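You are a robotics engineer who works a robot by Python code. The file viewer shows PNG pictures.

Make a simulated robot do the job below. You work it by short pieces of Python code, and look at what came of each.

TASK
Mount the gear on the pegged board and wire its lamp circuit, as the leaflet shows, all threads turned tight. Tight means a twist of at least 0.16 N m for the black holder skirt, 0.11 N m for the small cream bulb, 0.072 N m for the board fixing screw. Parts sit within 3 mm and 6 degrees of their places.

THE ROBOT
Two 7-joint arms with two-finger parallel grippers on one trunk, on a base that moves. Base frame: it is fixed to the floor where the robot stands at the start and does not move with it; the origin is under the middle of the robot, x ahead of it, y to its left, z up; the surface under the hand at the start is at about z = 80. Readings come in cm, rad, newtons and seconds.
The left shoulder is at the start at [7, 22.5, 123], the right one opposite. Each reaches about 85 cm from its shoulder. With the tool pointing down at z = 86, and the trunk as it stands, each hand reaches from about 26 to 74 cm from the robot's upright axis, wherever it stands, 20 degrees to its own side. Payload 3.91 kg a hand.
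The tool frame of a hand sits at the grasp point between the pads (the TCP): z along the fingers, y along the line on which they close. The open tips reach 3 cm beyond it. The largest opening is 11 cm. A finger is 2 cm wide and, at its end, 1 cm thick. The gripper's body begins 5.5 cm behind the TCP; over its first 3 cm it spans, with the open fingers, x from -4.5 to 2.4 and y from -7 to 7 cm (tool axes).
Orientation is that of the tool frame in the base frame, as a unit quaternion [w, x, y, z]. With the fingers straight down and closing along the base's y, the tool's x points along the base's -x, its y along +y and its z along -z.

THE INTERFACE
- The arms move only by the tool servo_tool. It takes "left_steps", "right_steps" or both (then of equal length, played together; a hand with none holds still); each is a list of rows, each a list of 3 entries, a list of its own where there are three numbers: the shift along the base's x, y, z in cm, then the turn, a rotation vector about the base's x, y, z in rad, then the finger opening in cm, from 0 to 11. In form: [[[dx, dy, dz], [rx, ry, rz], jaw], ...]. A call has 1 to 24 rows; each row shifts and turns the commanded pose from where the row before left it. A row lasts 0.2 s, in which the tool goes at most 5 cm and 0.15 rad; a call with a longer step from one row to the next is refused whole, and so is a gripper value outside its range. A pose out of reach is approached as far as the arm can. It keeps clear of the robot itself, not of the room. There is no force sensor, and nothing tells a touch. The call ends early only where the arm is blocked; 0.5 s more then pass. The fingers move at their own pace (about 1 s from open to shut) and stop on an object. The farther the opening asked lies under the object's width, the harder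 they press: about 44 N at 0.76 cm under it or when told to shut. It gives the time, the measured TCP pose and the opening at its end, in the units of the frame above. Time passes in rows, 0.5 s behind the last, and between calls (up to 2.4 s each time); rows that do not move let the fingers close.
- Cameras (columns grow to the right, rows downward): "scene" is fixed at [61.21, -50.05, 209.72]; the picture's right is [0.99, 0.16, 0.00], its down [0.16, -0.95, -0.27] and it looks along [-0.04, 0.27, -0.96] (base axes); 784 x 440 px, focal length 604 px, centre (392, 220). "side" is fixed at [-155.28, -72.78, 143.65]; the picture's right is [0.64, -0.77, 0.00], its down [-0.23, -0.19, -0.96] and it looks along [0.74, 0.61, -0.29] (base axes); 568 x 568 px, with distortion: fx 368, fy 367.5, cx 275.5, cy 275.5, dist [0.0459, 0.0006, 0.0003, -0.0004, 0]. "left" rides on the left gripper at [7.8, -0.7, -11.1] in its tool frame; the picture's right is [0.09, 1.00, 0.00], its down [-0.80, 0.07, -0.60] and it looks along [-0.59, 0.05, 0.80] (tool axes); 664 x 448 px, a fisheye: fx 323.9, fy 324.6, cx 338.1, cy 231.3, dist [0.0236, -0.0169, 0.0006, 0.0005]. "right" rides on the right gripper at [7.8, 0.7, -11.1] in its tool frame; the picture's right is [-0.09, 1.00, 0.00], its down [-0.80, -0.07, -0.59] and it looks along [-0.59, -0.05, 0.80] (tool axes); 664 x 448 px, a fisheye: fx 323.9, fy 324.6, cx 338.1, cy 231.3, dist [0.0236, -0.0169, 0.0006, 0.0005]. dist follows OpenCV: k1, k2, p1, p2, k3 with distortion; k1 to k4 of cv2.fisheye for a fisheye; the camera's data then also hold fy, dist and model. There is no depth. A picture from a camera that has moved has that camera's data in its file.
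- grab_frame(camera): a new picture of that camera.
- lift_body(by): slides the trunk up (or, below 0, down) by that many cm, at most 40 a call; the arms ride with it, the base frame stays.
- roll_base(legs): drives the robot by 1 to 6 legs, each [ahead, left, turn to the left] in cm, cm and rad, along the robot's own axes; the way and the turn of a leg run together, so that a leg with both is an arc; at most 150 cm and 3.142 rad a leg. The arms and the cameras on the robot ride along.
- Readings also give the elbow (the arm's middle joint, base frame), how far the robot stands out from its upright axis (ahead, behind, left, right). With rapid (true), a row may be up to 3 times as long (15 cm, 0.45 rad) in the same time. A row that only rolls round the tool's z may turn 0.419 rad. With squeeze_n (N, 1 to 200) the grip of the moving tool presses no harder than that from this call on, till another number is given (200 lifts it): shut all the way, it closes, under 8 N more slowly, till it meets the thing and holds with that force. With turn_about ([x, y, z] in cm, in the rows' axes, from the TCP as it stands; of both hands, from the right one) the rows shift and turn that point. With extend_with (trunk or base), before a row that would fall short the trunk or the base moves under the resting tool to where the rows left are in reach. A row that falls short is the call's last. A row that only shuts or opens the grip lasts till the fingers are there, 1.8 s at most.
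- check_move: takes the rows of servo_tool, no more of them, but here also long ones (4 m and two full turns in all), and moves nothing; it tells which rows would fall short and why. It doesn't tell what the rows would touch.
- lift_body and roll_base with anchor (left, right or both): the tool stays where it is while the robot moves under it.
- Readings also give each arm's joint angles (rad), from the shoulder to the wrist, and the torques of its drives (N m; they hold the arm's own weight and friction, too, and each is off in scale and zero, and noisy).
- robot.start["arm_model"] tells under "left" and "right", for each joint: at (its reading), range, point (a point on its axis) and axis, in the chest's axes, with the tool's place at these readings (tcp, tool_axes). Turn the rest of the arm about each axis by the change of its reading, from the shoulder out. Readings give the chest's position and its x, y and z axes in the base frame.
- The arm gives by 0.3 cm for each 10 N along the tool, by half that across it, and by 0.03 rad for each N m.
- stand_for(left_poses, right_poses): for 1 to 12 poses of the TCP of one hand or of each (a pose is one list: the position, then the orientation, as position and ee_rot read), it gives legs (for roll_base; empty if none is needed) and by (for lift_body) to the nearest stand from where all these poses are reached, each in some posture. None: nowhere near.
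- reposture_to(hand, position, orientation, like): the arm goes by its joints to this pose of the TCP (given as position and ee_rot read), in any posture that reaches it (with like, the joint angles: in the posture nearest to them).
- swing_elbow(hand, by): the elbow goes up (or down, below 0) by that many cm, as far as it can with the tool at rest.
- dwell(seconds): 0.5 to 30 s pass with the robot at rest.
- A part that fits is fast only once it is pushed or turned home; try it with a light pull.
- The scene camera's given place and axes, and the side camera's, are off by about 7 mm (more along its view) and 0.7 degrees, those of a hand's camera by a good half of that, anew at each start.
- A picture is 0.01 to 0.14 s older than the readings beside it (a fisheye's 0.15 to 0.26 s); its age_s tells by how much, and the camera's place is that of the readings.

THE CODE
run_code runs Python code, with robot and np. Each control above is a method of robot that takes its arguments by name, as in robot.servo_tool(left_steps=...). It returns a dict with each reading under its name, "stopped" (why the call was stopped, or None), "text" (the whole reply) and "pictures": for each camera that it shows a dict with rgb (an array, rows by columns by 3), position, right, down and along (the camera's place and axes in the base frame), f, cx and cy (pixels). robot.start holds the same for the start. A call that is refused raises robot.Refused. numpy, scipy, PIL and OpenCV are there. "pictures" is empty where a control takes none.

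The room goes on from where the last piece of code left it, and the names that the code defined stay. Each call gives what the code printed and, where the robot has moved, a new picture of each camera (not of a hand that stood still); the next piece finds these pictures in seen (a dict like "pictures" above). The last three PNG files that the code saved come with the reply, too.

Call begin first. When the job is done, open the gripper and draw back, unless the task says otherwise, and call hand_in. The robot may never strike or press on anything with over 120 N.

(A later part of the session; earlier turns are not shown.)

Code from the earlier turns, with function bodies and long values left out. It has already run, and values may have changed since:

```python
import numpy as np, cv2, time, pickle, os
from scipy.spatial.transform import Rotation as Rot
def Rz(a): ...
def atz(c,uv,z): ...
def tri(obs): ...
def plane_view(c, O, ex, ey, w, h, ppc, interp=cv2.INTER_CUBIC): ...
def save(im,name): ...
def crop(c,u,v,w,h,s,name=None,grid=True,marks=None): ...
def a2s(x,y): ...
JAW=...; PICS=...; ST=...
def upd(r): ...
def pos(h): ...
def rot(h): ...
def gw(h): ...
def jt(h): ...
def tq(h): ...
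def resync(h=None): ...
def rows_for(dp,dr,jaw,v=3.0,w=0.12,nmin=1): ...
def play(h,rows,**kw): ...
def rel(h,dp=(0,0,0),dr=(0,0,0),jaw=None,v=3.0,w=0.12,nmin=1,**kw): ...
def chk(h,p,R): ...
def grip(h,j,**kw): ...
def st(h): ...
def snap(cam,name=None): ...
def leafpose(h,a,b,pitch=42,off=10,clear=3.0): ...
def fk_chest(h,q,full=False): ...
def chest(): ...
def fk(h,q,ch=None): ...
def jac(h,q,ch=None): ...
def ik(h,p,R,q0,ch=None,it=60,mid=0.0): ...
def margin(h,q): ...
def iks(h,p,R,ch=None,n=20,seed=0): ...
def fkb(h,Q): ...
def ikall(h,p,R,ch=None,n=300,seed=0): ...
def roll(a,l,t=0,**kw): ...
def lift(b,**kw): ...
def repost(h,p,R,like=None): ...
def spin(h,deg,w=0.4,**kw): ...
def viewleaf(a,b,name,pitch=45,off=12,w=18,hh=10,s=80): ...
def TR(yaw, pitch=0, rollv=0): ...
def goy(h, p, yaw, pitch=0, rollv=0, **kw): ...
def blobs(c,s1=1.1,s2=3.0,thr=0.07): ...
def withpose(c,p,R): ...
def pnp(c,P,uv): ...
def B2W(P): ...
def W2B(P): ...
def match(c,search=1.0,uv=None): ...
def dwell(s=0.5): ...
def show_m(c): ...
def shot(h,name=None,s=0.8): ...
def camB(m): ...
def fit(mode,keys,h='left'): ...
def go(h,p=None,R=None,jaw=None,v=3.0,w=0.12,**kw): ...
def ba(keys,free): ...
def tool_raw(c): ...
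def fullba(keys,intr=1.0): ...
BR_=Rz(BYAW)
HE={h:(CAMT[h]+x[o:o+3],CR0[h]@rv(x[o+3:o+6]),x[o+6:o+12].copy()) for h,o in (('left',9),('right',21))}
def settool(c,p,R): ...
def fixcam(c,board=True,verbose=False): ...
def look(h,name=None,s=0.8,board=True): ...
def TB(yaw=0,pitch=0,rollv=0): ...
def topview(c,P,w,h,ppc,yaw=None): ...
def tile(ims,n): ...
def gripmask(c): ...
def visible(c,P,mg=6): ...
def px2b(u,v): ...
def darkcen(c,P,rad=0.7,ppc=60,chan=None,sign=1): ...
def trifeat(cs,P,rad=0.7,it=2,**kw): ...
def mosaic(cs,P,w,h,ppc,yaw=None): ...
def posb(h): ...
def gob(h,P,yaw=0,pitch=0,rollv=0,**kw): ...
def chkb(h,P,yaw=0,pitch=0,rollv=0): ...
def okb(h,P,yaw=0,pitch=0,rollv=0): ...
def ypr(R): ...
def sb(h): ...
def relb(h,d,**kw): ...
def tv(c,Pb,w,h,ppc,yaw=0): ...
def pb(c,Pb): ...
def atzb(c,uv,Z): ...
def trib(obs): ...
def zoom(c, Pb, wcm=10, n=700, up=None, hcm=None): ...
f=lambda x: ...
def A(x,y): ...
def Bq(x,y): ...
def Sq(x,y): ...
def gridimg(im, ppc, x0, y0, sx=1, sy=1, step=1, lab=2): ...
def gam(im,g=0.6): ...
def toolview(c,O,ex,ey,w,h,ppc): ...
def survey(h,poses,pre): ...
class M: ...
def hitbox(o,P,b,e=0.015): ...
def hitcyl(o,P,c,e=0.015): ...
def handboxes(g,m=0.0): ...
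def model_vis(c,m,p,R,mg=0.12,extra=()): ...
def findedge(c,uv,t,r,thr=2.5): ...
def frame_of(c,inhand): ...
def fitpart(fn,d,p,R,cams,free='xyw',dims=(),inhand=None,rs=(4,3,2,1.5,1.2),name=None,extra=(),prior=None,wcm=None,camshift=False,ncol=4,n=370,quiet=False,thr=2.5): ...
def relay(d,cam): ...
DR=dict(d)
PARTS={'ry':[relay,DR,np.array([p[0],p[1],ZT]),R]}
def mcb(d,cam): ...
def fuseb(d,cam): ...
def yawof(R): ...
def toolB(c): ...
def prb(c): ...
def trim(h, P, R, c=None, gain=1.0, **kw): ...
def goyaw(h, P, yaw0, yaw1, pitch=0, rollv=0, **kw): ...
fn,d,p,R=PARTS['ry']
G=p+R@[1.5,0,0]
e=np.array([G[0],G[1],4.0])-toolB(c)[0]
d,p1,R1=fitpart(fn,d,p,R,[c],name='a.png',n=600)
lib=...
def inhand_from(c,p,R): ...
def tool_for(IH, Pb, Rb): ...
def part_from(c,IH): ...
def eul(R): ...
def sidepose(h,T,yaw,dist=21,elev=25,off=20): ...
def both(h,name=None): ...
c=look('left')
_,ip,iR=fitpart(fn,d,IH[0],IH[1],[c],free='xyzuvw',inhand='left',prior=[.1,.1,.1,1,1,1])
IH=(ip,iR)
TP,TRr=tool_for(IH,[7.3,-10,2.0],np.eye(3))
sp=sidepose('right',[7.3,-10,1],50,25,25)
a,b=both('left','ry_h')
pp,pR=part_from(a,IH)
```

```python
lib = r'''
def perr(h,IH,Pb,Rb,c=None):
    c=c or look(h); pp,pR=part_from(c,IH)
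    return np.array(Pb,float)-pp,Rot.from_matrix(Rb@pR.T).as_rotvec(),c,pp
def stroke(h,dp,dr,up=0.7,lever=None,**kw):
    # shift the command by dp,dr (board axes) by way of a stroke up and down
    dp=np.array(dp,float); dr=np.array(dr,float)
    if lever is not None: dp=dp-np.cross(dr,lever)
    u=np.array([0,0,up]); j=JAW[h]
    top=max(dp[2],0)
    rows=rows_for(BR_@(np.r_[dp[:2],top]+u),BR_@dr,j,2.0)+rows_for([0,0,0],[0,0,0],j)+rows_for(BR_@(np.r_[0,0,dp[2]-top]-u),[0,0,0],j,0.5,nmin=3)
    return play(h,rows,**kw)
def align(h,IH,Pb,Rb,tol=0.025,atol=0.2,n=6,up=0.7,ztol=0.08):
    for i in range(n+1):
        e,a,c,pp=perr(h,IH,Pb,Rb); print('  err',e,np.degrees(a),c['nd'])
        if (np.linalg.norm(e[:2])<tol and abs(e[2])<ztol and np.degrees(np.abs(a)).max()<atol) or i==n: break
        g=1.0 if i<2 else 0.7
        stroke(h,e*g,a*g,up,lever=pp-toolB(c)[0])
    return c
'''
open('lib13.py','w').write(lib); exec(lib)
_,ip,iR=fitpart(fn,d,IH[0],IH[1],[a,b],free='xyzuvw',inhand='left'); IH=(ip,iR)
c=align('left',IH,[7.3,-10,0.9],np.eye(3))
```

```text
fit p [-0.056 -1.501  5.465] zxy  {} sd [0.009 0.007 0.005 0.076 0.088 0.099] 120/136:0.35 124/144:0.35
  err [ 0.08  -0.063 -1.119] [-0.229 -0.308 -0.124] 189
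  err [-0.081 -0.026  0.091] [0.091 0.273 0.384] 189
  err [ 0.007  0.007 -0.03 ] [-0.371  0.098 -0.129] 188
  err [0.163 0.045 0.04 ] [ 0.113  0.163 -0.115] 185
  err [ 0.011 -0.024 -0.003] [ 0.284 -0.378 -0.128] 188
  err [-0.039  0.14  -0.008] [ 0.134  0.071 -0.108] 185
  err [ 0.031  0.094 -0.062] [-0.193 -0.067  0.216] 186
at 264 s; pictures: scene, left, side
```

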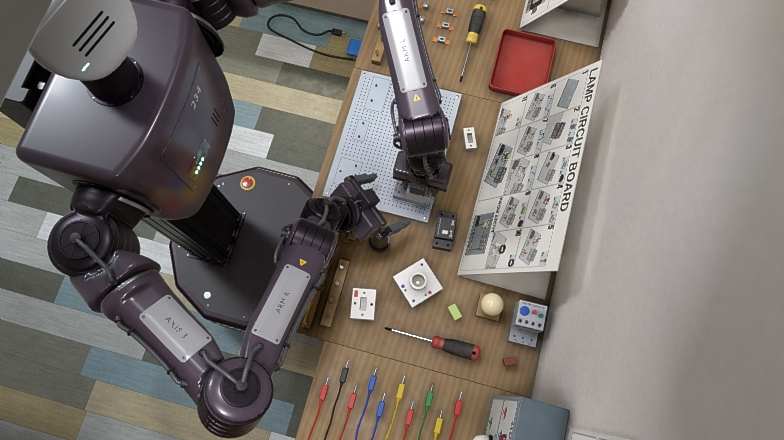

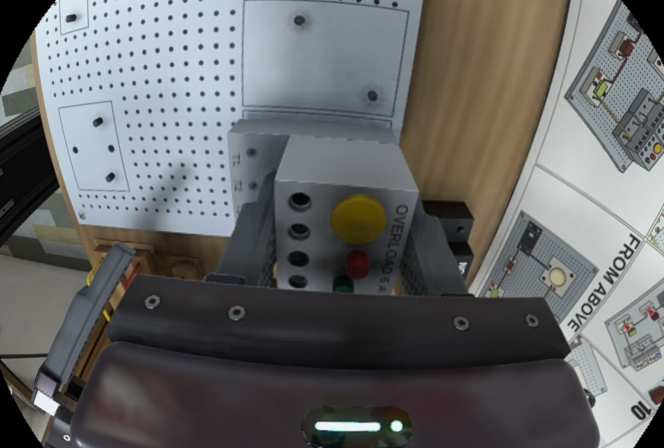

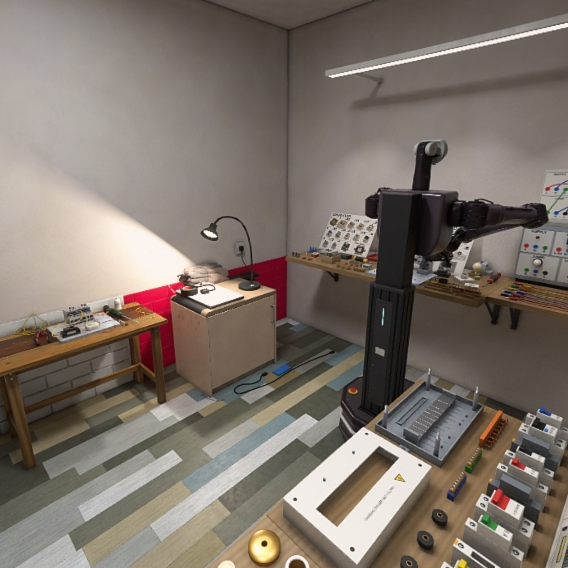

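```python
def rep(tag):
    e,a,c,pp=perr('left',IH,[7.3,-10,0.9],np.eye(3)); print(tag,e,np.degrees(a),'rd-vis',posb('left')-toolB(c)[0],jt('left'),ST['chest position'])
for i in range(5):
    stroke('left',[0,0,0],[0,0,0]); rep('stroke')
for i in range(3):
    play('left',rows_for([0,0,0],[0,0,0],JAW['left'],nmin=6)); rep('hold')
for i in range(4):
    play('left',rows_for([0,0,0.6],[0,0,0],JAW['left'],nmin=3)+rows_for([0,0,-0.6],[0,0,0],JAW['left'],nmin=15)); rep('slow')
```

```text
stroke [ 0.089  0.069 -0.037] [-0.185 -0.053  0.198] rd-vis [ 0.094 -0.003 -0.035] [ 1.681  0.466 -2.     1.62  -1.183  0.079  1.154] [10.37, -14.79, 122.65]
stroke [ 0.065 -0.01   0.002] [-0.202 -0.056  0.207] rd-vis [ 0.031 -0.003  0.004] [ 1.679  0.468 -1.998  1.618 -1.185  0.077  1.15 ] [10.37, -14.79, 122.65]
stroke [ 0.083  0.003 -0.024] [-0.203 -0.058  0.211] rd-vis [ 0.03  -0.002  0.008] [ 1.677  0.468 -1.995  1.618 -1.189  0.075  1.15 ] [10.37, -14.79, 122.65]
stroke [ 0.029  0.08  -0.029] [-0.201 -0.053  0.215] rd-vis [-0.06   0.141 -0.037] [ 1.676  0.466 -1.991  1.614 -1.19   0.075  1.148] [10.38, -14.79, 122.65]
stroke [-0.001  0.033 -0.099] [-0.19  -0.05   0.201] rd-vis [-0.042 -0.083 -0.057] [ 1.674  0.468 -1.988  1.614 -1.194  0.073  1.147] [10.38, -14.79, 122.65]
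hold [ 0.001  0.034 -0.099] [-0.192 -0.05   0.202] rd-vis [-0.04  -0.083 -0.057] [ 1.674  0.468 -1.988  1.614 -1.194  0.073  1.147] [10.38, -14.79, 122.65]
hold [-0.001  0.032 -0.099] [-0.192 -0.049  0.201] rd-vis [-0.041 -0.084 -0.057] [ 1.674  0.468 -1.988  1.614 -1.194  0.073  1.147] [10.38, -14.79, 122.65]
hold [-0.001  0.033 -0.099] [-0.192 -0.049  0.202] rd-vis [-0.041 -0.084 -0.057] [ 1.674  0.468 -1.988  1.614 -1.194  0.073  1.147] [10.38, -14.79, 122.65]
slow [ 0.073 -0.073 -0.093] [-0.199 -0.06   0.201] rd-vis [-0.034  0.046 -0.001] [ 1.672  0.473 -1.984  1.618 -1.196  0.07   1.147] [10.37, -14.79, 122.65]
slow [-0.049 -0.051  0.001] [-0.184 -0.071  0.196] rd-vis [ 0.101  0.014 -0.087] [ 1.677  0.466 -2.     1.613 -1.183  0.079  1.147] [10.28, -14.78, 122.85]
slow [ 0.009 -0.015 -0.057] [-0.197 -0.07   0.212] rd-vis [-0.041 -0.061  0.015] [ 1.677  0.468 -1.997  1.614 -1.187  0.077  1.148] [10.28, -14.78, 122.85]
slow [ 0.057  0.009 -0.037] [-0.201 -0.077  0.215] rd-vis [-0.071 -0.064 -0.035] [ 1.674  0.468 -1.993  1.616 -1.189  0.073  1.148] [10.28, -14.78, 122.85]
at 300 s; pictures: scene, side
```

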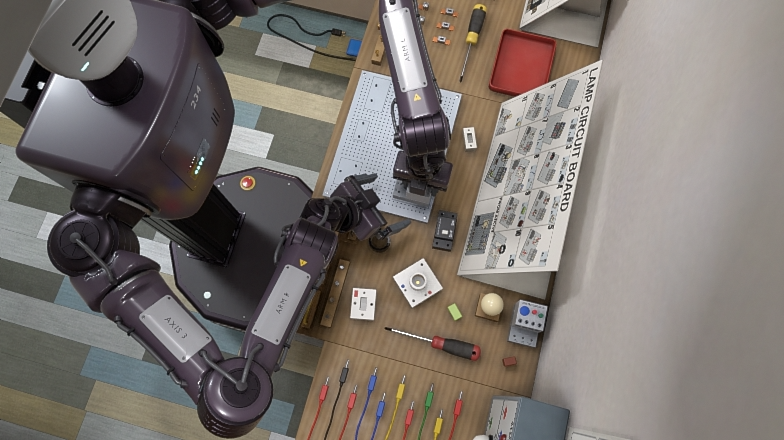

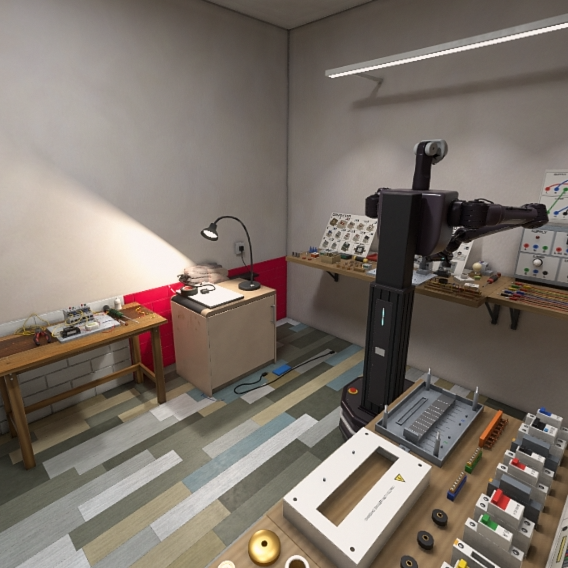

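```python
for by in (0.6,-0.3,-0.3,0.1,-0.1):
    r=upd(robot.lift_body(by=by)); rep('lift %.1f'%by)
print(r['text'])
```

```text
lift 0.6 [ 0.042 -0.025 -0.621] [-0.184 -0.087  0.201] rd-vis [-0.059  0.023 -0.078] [ 1.677  0.468 -1.998  1.616 -1.185  0.075  1.15 ] [10.33, -14.77, 123.41]
lift -0.3 [ 0.008  0.021 -0.334] [-0.197 -0.072  0.212] rd-vis [ 0.061 -0.044 -0.022] [ 1.672  0.464 -2.     1.611 -1.18   0.073  1.147] [10.33, -14.77, 123.41]
lift -0.3 [ 0.047 -0.017 -0.008] [-0.207 -0.051  0.207] rd-vis [ 0.053  0.004 -0.106] [ 1.665  0.466 -1.995  1.609 -1.182  0.066  1.145] [10.25, -14.68, 123.08]
lift 0.1 [ 0.024 -0.001 -0.116] [-0.198 -0.059  0.204] rd-vis [ 0.001 -0.003 -0.174] [ 1.667  0.466 -1.995  1.609 -1.185  0.068  1.145] [10.25, -14.68, 123.08]
lift -0.1 [0.012 0.024 0.012] [-0.199 -0.059  0.211] rd-vis [-0.05   0.007 -0.036] [ 1.663  0.464 -1.995  1.607 -1.182  0.068  1.143] [10.25, -14.68, 123.08]
t: 307.1
left_position: [59.77, -8.42, 87.69]
left_ee_rot: [0.001, 0.743, 0.669, -0.002]
left_grip_width: 4.96
left_joint angles: [1.663, 0.464, -1.995, 1.607, -1.182, 0.068, 1.143]
left_joint torques: [18.81, -0.45, 5.03, -0.68, 0.07, -0.19, 0.03]
left_elbow: [47.9, 15.65, 125.0]
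right_position: [52.75, -14.62, 90.52]
right_ee_rot: [0.356, -0.346, 0.856, 0.144]
right_grip_width: 10.98
right_joint angles: [1.524, 0.567, -2.046, 2.091, -0.346, -0.618, 1.798]
right_joint torques: [12.65, 2.36, 6.35, 1.85, 1.44, -0.12, -0.07]
right_elbow: [38.84, -55.0, 120.88]
trunk travel left (down, up): [-72.5, 21.5]
robot x, y, heading: [9.5, -14.88, -0.111]
stands out: [54.7, 26.5, 42.0, 44.5]
chest position: [10.25, -14.68, 123.07]
chest axes: [[0.9941, -0.1079, -0.0045], [0.1079, 0.9942, -0.0001], [0.0045, -0.0004, 1.0]]
at 308 s; pictures: scene, side
```

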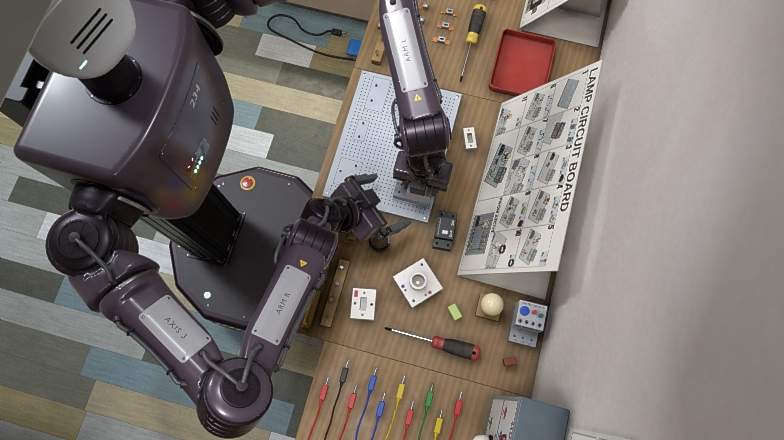

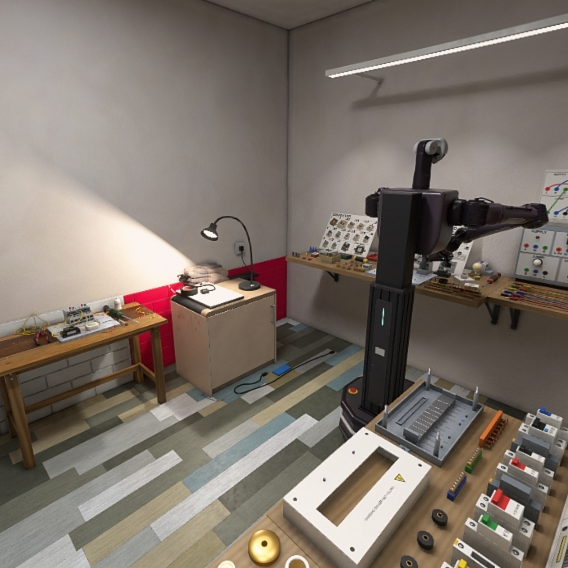

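```python
lib = r'''
def sink(by,**kw):
    r=upd(robot.lift_body(by=float(by),**kw))
    if r['stopped']: print('STOPPED',r['stopped'])
    return r
def slip(h,fn,d,IH,c):
    _,ip,iR=fitpart(fn,d,IH[0],IH[1],[c],free='xyzuvw',inhand=h,prior=[.3,.3,.3,2,2,2],quiet=True,rs=(4,2,1.5))
    return ip,iR
def descend(h,fn,d,IH,Pb,Rb,steps,z0,maxlag=0.25,trunk=True):
    z=z0
    for s in steps:
        (sink(-s) if trunk else relb(h,[0,0,-s],nmin=2)); z-=s; c=look(h,s=0.5); I2=slip(h,fn,d,IH,c); pp,pR=part_from(c,I2); p1,_=part_from(c,IH)
        print('cmd z %.2f'%z,'part-seat',pp-np.array(Pb),eul(pR@Rb.T),'slip',pp-p1,'gw',gw(h),'tq',tq(h)[:6])
        if p1[2]-Pb[2]-z>maxlag: print('lagging'); break
    return z,c
'''
open('lib14.py','w').write(lib); exec(lib)
z,c=descend('left',fn,d,IH,[7.3,-10,0],np.eye(3),[0.3,0.2,0.2,0.2,0.2],0.9)
```

```text
cmd z 0.60 part-seat [-0.054  0.041  0.577] [-0.286  0.403  0.218] slip [-0.016  0.022 -0.019] gw 4.96 tq [19.03 -0.27  4.93 -0.9  -0.06 -0.08]
cmd z 0.40 part-seat [-0.039 -0.001  0.436] [-0.302  0.347  0.203] slip [-0.014  0.011 -0.021] gw 4.96 tq [18.97  0.11  5.1  -0.79 -0.02 -0.07]
cmd z 0.20 part-seat [-0.017  0.023  0.217] [-0.296  0.61   0.206] slip [-0.016  0.035 -0.024] gw 4.96 tq [19.37  0.08  5.07 -0.35  0.06 -0.04]
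cmd z 0.00 part-seat [-0.009  0.034  0.   ] [-0.335  0.355  0.126] slip [-0.012  0.019 -0.01 ] gw 4.96 tq [19.34 -0.27  4.73 -1.07 -0.65 -0.19]
cmd z -0.20 part-seat [-0.01   0.037  0.002] [-0.381  0.331  0.1  ] slip [-0.012  0.021 -0.006] gw 4.96 tq [16.94 -1.8   4.43 -0.15 -0.31  0.44]
at 314 s; pictures: scene, right, left, side
```

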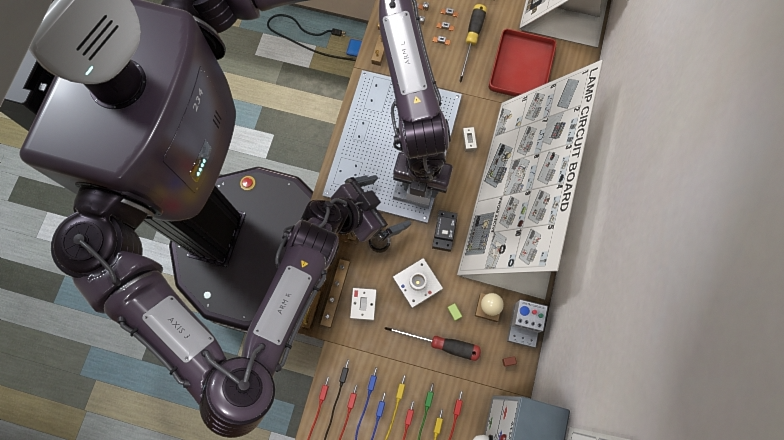

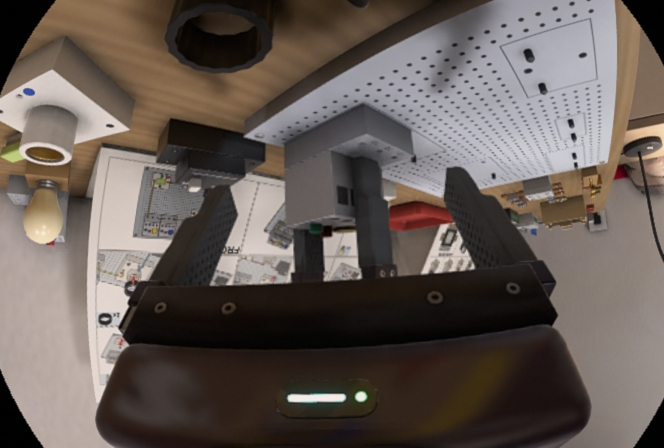

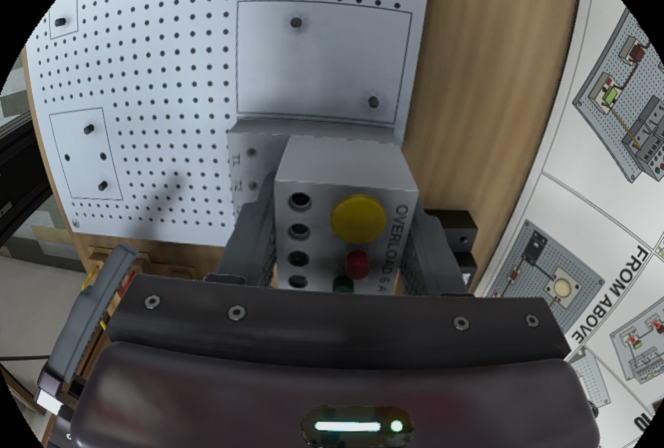

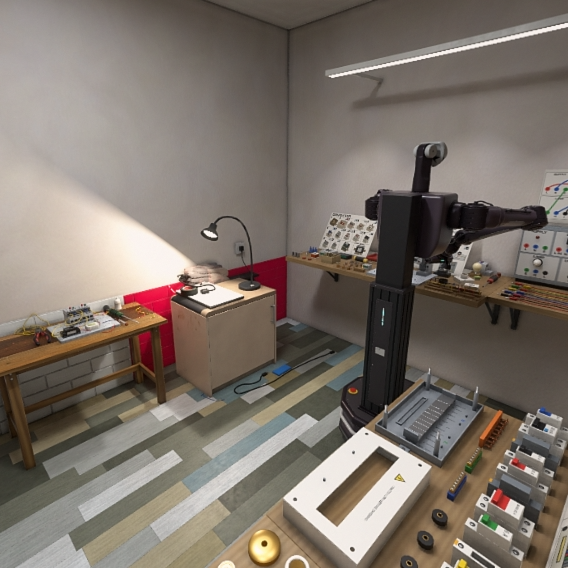

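```python
z,c=descend('left',fn,d,IH,[7.3,-10,0],np.eye(3),[0.2,0.25,-0.45,-0.2,-0.1,-0.1],z,maxlag=9)
```

```text
cmd z -0.40 part-seat [-0.011  0.038  0.001] [-0.365  0.347  0.127] slip [-0.014  0.022 -0.008] gw 4.96 tq [15.06 -1.03  3.93  0.98  0.44  0.18]
cmd z -0.65 part-seat [-0.006  0.035  0.004] [-0.347  0.349  0.077] slip [-0.009  0.019 -0.006] gw 4.96 tq [12.76 -0.63  3.07  0.79  0.85  0.1 ]
cmd z -0.20 part-seat [-0.008  0.036  0.001] [-0.37   0.336  0.087] slip [-0.01   0.02  -0.008] gw 4.96 tq [16.05 -0.6   4.37  1.09  0.3   0.12]
cmd z 0.00 part-seat [-0.01   0.036 -0.001] [-0.374  0.372  0.116] slip [-0.013  0.02  -0.011] gw 4.96 tq [17.62 -0.22  5.01  1.19  0.04  0.4 ]
cmd z 0.10 part-seat [-0.009  0.034  0.001] [-0.36   0.362  0.109] slip [-0.012  0.018 -0.01 ] gw 4.96 tq [18.38 -0.14  5.68  1.01 -0.11  0.4 ]
cmd z 0.20 part-seat [-0.009  0.033 -0.001] [-0.34   0.357  0.111] slip [-0.011  0.018 -0.011] gw 4.96 tq [19.46 -1.67  5.36  0.4  -0.53  0.48]
at 321 s; pictures: scene, right, side
```

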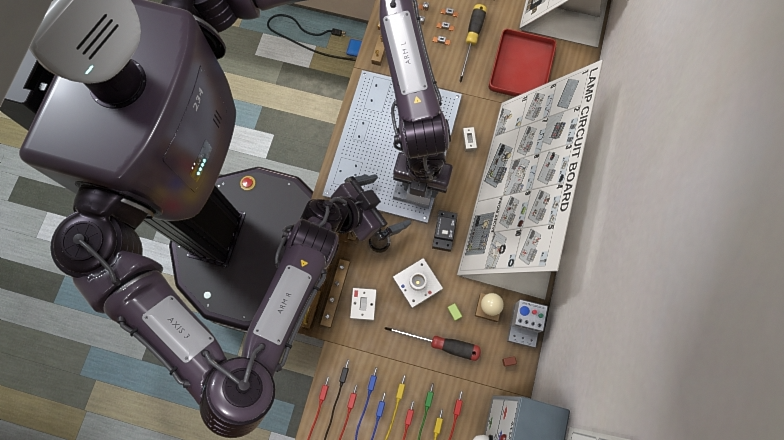

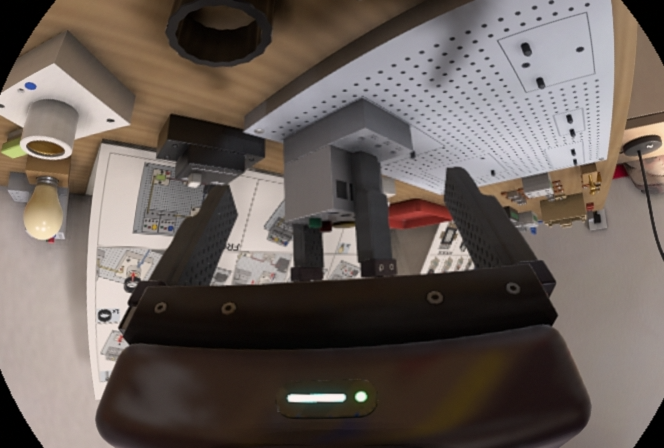

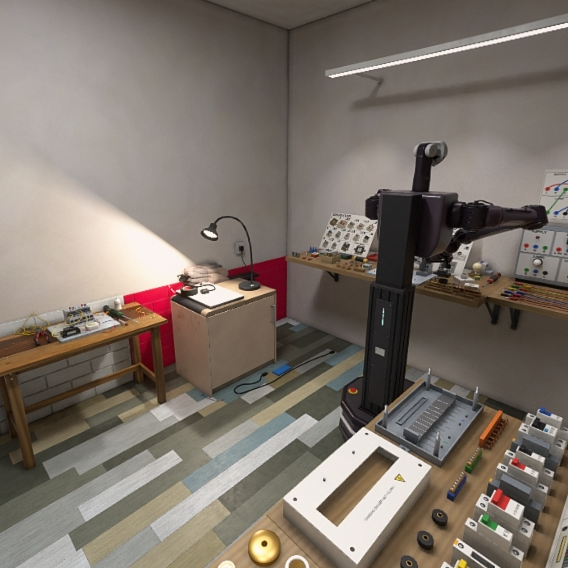

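```python
z,c=descend('left',fn,d,IH,[7.3,-10,0],np.eye(3),[-0.1,-0.1],z,maxlag=9)
```

```text
cmd z 0.30 part-seat [-0.012  0.033 -0.003] [-0.356  0.34   0.156] slip [-0.014  0.017 -0.012] gw 4.96 tq [19.77 -1.37  5.78  0.68 -0.66  0.66]
cmd z 0.40 part-seat [-0.008  0.035 -0.002] [-0.339  0.369  0.116] slip [-0.011  0.019 -0.013] gw 4.96 tq [20.78 -0.09  6.02  1.28 -0.51  0.47]
at 323 s; pictures: scene, side
```

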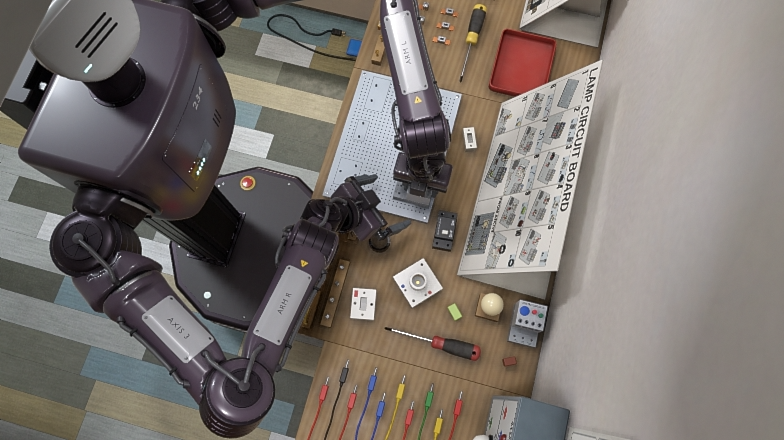

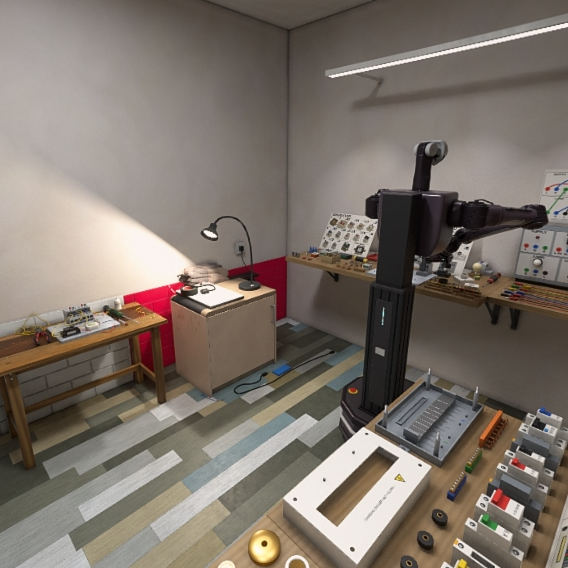

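```python
sink(-0.4); grip('left',6.6); resync(); relb('left',[0,0,8],v=2)
PARTS['ry'][2:]=[np.array([7.3,-10,0.]),np.eye(3)]
gob('left',[2,14,18],-60,0,jaw=11)
gob('right',[8,-30,16],20,-15)
fn,d,p,R=PARTS['rb']; G=p+R@[1.5,0,0]; yw=yawof(R)-90; print(G,yw)
for P in ([G[0]-0.3,G[1]-1,4.3],[G[0]-1,G[1]-3,11]):
    print(chkb('right',P,yw,-15)); print(ikall('right',B2W(P),TB(yw,-15))[:2])
print(ST['chest position'])
```

```text
[ 36.932 -30.631  -1.4  ] 1.2026617949567537
right hand would fall short: row 1 (row 1: joint 3 at its end (1 is at the shoulder); short by 4.6 cm and 0.052 rad; the last pose is in reach with the trunk moved by -20.0 cm; with extend_with the robot looks for a place from which the rows are in reach)
[]
right hand would fall short: row 1 (row 1: joint 3 at its end (1 is at the shoulder); short by 2.3 cm and 0.017 rad; another posture of the arm reaches the last pose; with extend_with the robot looks for a place from which the rows are in reach)
[(array([ 1.283, -0.149, -0.072,  0.204,  0.022, -1.23 ,  0.123]), 0.17, array([ 43.703, -36.075, 115.678]))]
[10.25, -14.61, 122.14]
at 330 s; pictures: scene, right, left, side
```

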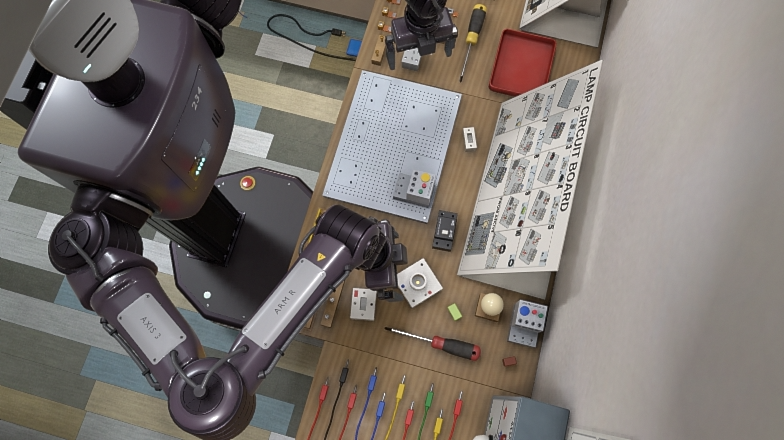

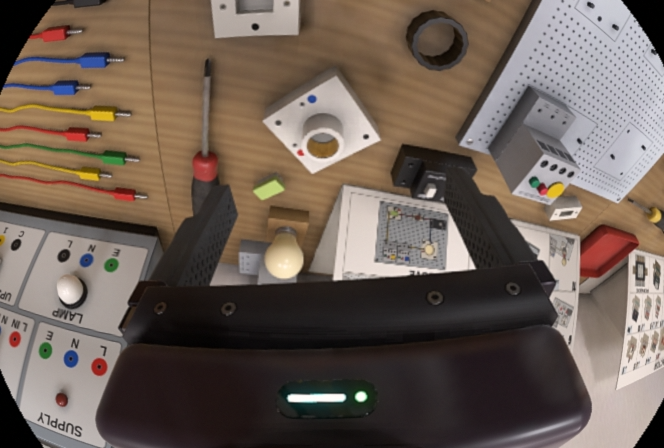

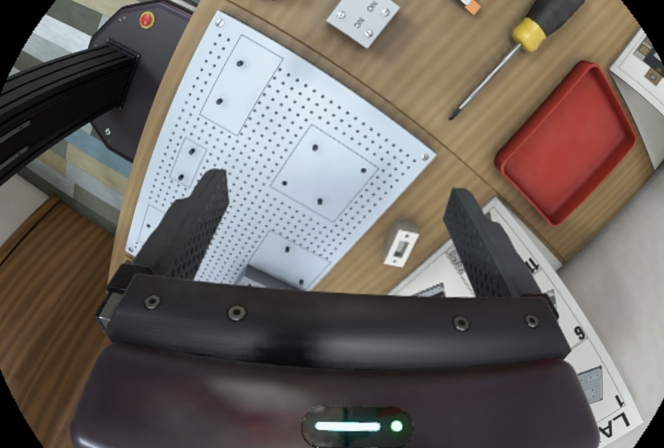

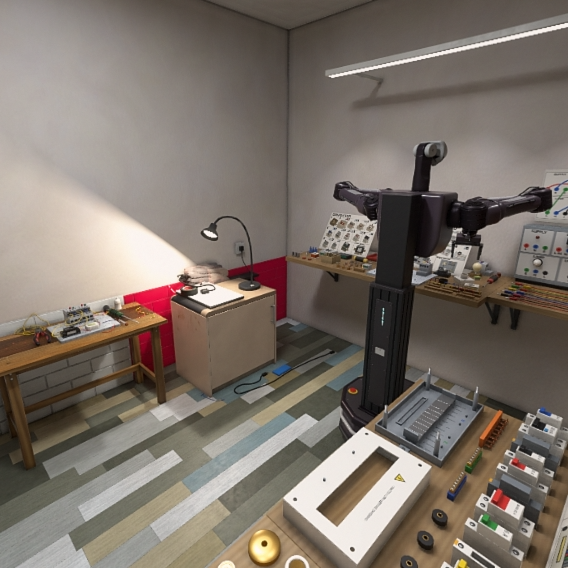

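```python
roll(10,0,0)
P1=[G[0]-2,G[1]-3.5,12.5]
print(okb('right',P1,yw,-15),okb('right',[G[0]-0.3,G[1]-1,4.3],yw,-15))
if okb('right',P1,yw,-15):
    gob('right',[20,-35,15],yw,-15,jaw=7.8); gob('right',P1,yw,-15,v=1.5)
    c=look('right','rb0'); prb(c); sb('right')
    fitpart(fn,d,p,R,[c],name='a.png',n=500,rs=(6,4,3,2,1.5));
```

```text
base [19.63, -15.56, -0.108] stopped None
True True
right tool [ 34.707 -34.282  12.668] ypr [  0.987 -14.886  -0.41 ] gw 7.81 dots 0
right B [ 34.781 -34.191  12.655] yaw,pitch,roll [  1.061 -14.85   -0.386] gw 7.81 q [ 1.703  0.319 -1.911  1.119 -1.175  0.049  2.381] t 337.0
fit p [ 36.981 -32.101  -1.4  ] zxy [91.308  0.     0.   ] {} sd [0.006 0.005 0.    0.    0.    0.125] 184/190:0.27
at 337 s; pictures: scene, right, left, side, a.png
```

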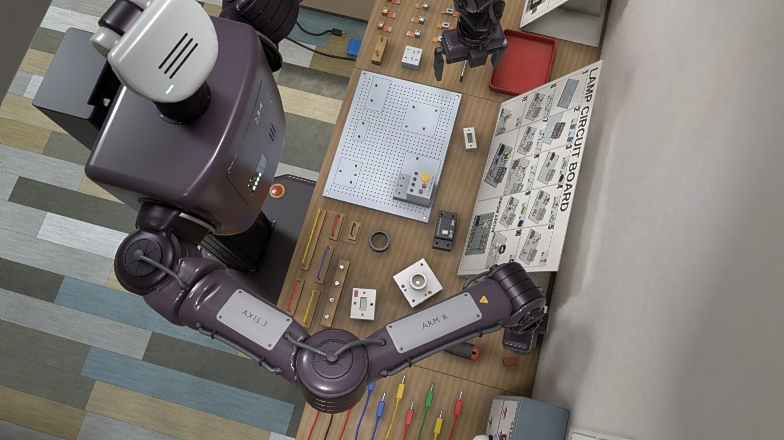

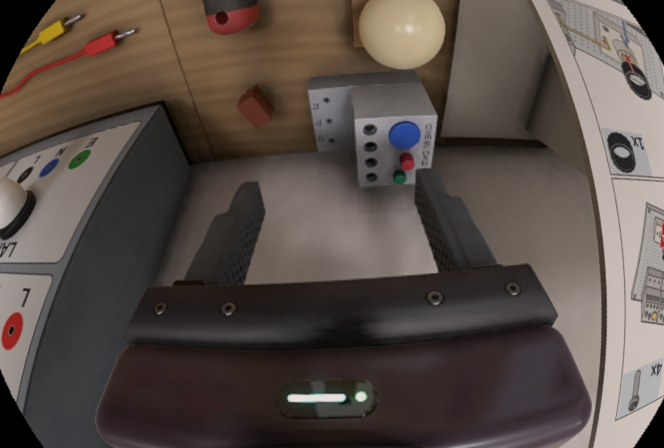

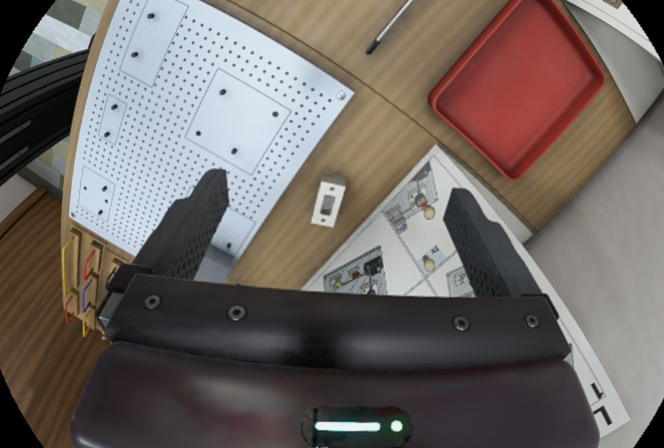

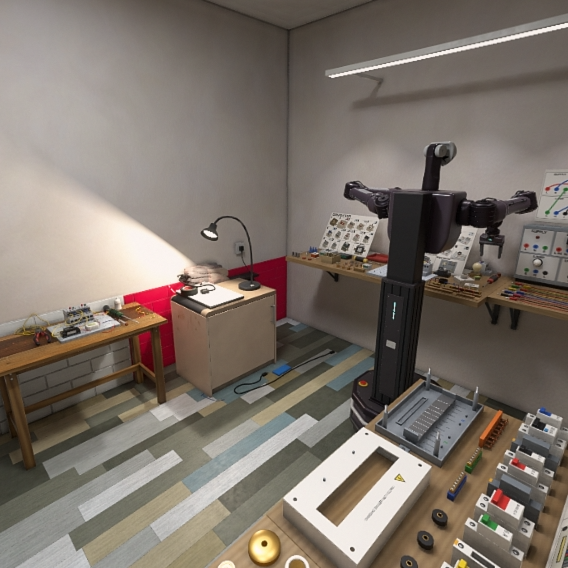

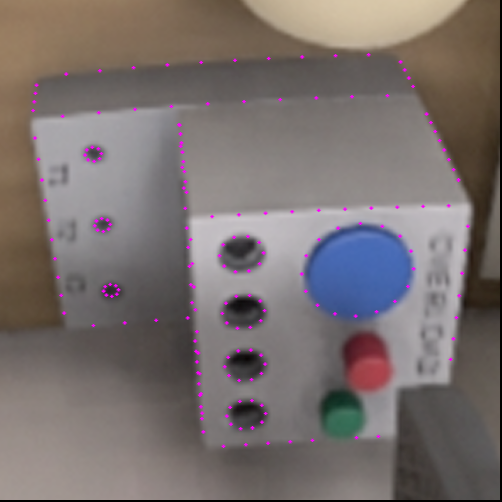

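```python
gob('right',[35.2,-31.6,9.9],yw,-15,v=1); c=look('right'); prb(c)
e=np.array([36.5,-31.58,4.3])-toolB(c)[0]
relb('right',e*0.5,v=0.7); c=look('right'); prb(c)
if abs(toolB(c)[0][1]+31.58)<0.25:
    relb('right',e*0.5,v=0.7); c=look('right'); prb(c)
    fitpart(fn,d,p,R,[c],name='a.png',n=500,rs=(6,4,3,2,1.5));
```

```text
right tool [ 35.255 -31.717   9.694] ypr [  0.914 -15.081   0.177] gw 7.81 dots 0
right tool [ 35.796 -31.614   7.052] ypr [  0.929 -15.071   0.155] gw 7.81 dots 0
right tool [ 36.605 -31.535   4.478] ypr [  0.963 -15.171   0.106] gw 7.81 dots 0
fit p [ 37.047 -32.137  -1.4  ] zxy [90.995  0.     0.   ] {} sd [0.006 0.004 0.    0.    0.    0.131] 140/155:0.30
at 343 s; pictures: scene, right, side, a.png
```

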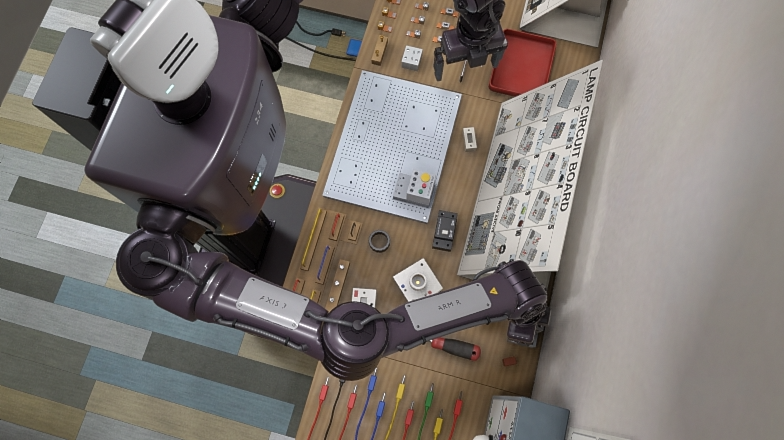

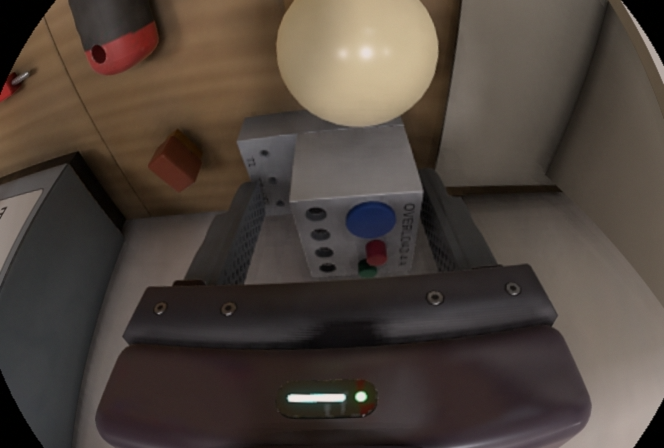

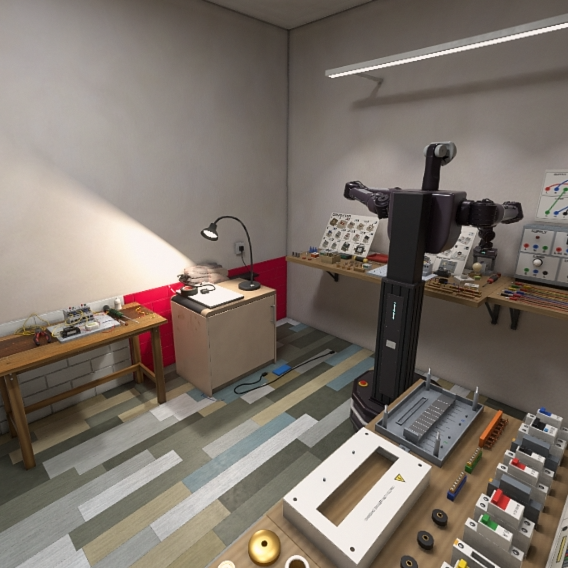

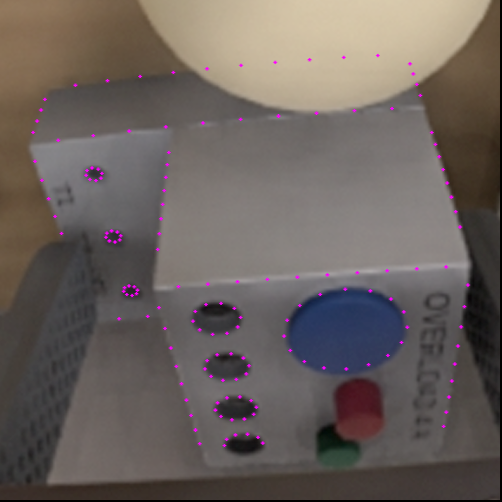

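```python
play('right',[[[0,0,0],[0,0,0],j] for j in (7.2,6.8,6.4,6.0,5.6,5.2,4.8,4.4,4.0,3.5)])
c=look('right','rb_g'); prb(c)
d,p1,R1=fitpart(fn,d,p+[0,-0.9,0],R,[c],rs=(6,4,3,2,1.5)); IH=inhand_from(c,p1,R1)
if 4.7<gw('right')<5.2:
    relb('right',[-0.2,-0.3,3.2],v=0.8); relb('right',[-0.8,-3,7.5],v=1.2); relb('right',[-16,0,0],v=2)
    c=look('right'); prb(c)
    _,ip,iR=fitpart(fn,d,IH[0],IH[1],[c],free='xyzuvw',inhand='right',prior=[.1,.1,.1,1,1,1],name='a.png'); print(IH[0],np.degrees(Rot.from_matrix(iR@IH[1].T).as_rotvec())); IH=(ip,iR)
```

```text
right tool [ 36.555 -31.452   4.54 ] ypr [  1.048 -14.884  -0.159] gw 4.97 dots 0
fit p [ 37.024 -32.951  -1.4  ] zxy [90.196  0.     0.   ] {} sd [0.006 0.005 0.    0.    0.    0.134] 122/141:0.34
right tool [ 19.356 -34.831  15.012] ypr [  1.003 -14.818  -0.269] gw 4.97 dots 0
fit p [ 1.139 -1.489  5.823] zxy  {} sd [0.011 0.01  0.014 0.099 0.099 0.108] 128/141:0.28
[ 1.1   -1.491  5.858] [ 0.068  0.116 -0.512]
at 356 s; pictures: scene, right, side, a.png
```

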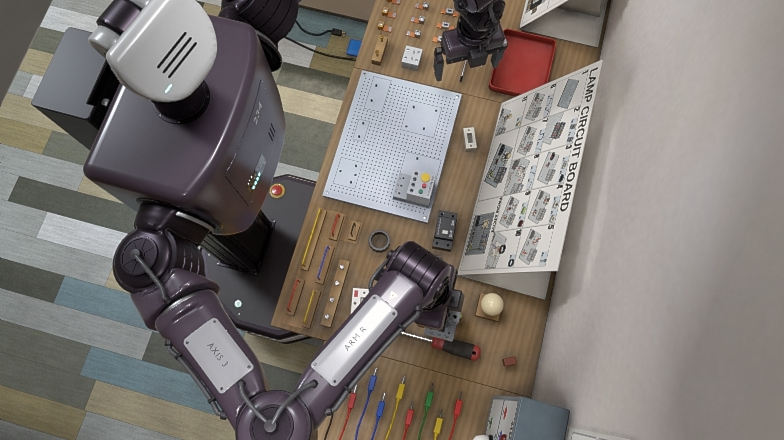

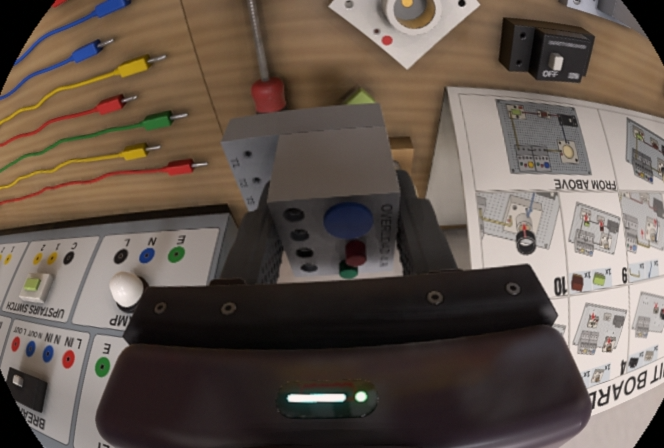

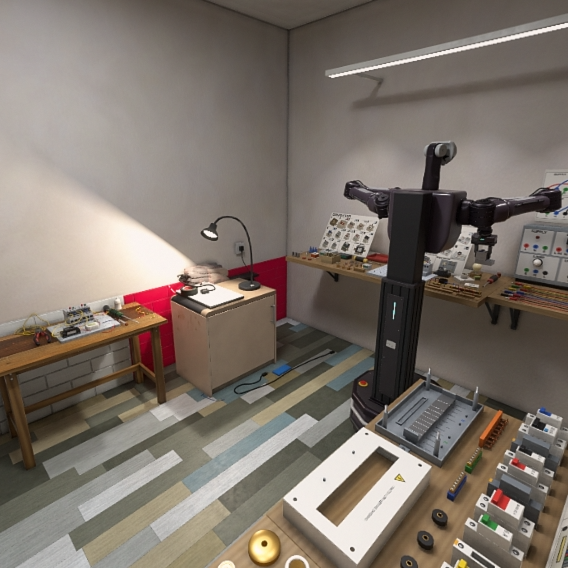

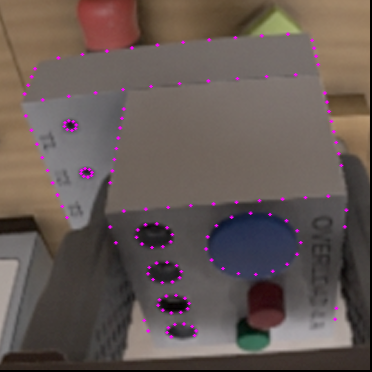

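```python
roll(-10,20,0)
sb('right'); sb('left')
TP,TRr=tool_for(IH,[7.3,-4,2.0],np.eye(3)); print(TP,ypr(TRr))
goyaw('right',[7,-8,16],1,270,-15); sb('right')
print(chk('right',B2W(TP),TRr))
sp=sidepose('left',[7.3,-4,1],-20,27,25); print(sp,okb('left',*sp))
```

```text
base [11.91, 4.72, -0.1] stopped None
right B [  9.5   -14.66   15.005] yaw,pitch,roll [  1.19  -14.845  -0.287] gw 4.97 q [ 1.772  0.654 -1.813  1.892 -1.318 -0.134  2.777] t 357.9
left B [ 1.879 33.846 17.685] yaw,pitch,roll [-59.741   0.034  -0.159] gw 10.99 q [ 2.194  1.213 -2.199  1.951 -1.461  0.176  1.206] t 357.9
[ 8.782 -3.583  7.92 ] [-89.625 -15.      0.039]
right B [ 7.287 -8.238 16.035] yaw,pitch,roll [-89.927 -15.401  -0.252] gw 4.97 q [ 2.164 -0.003 -2.307  1.642 -1.108  0.543 -1.667] t 367.7
every row is in reach
(array([-3.093,  0.637, 10.389]), -20, -45) True
at 368 s; pictures: scene, right, left, side
```

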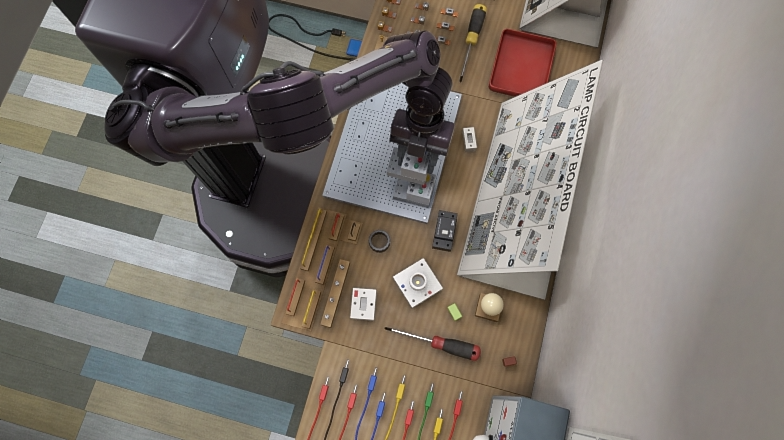

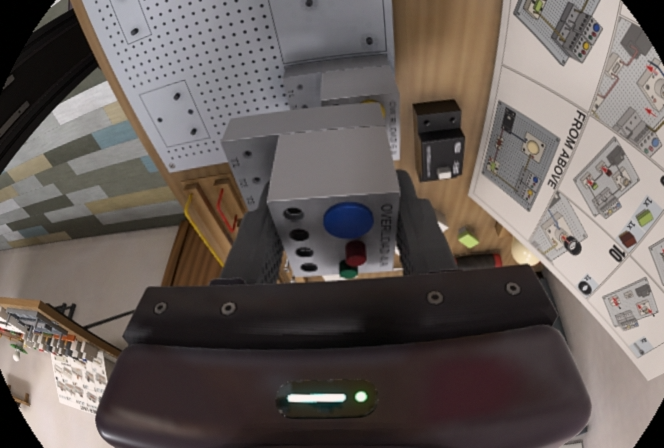

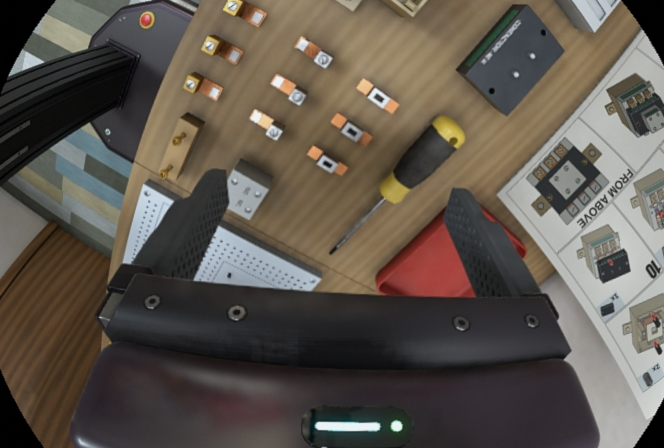

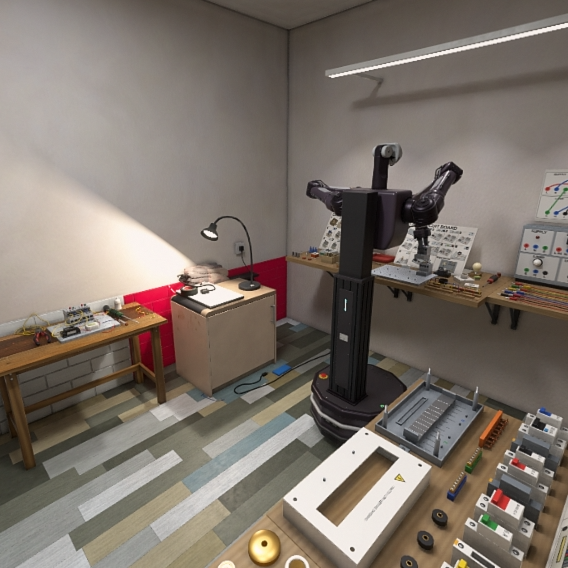

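```python
go('right',B2W(TP+[0,1.2,8]),TRr,v=2); go('right',B2W(TP+[0,1.2,0]),TRr,v=1.5)
sp=sidepose('left',[7.3,-4,1],-35,29,25)
if okb('left',*sp): gob('left',*sp)
a,b=both('right','rb_h'); prb(a); prb(b)
pp,pR=part_from(a,IH); print('own',pp,eul(pR))
EX=[(relay,DR,B2W([7.3,-10,0]),BR_)]
fitpart(fn,d,pp,pR,[b],free='xyzuvw')
_,ip,iR=fitpart(fn,d,IH[0],IH[1],[a,b],free='xyzuvw',inhand='right',name='a.png'); IH=(ip,iR)
pp,pR=part_from(a,IH); print('both',pp,eul(pR))
fitpart(relay,DR,[7.3,-10,0],np.eye(3),[b],free='xyzw',extra=[(relay,DR,B2W(pp),BR_@pR)]);
```

```text
right tool [ 8.95  -2.443  7.772] ypr [-89.688 -14.806   0.281] gw 4.97 dots 311
left tool [-3.111  4.365 11.147] ypr [-34.792 -44.807  -0.097] gw 10.99 dots 357
own [ 7.492 -2.839  1.844] [-0.062  0.196 -0.241]
fit p [ 7.516 -2.91   1.795] zxy [ 0.297 -0.13  -0.274] {} sd [0.036 0.022 0.013 0.161 0.18  0.168] 144/162:0.30
fit p [ 1.11  -1.496  5.865] zxy  {} sd [0.008 0.007 0.005 0.073 0.081 0.081] 128/141:0.23 144/162:0.28
both [ 7.486 -2.876  1.81 ] [ 0.254  0.127 -0.291]
fit p [ 7.303 -9.98  -0.001] zxy [0.641 0.    0.   ] {} sd [0.033 0.04  0.016 0.    0.    0.3  ] 149/160:0.29
at 374 s; pictures: scene, right, left, side, a.png
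```

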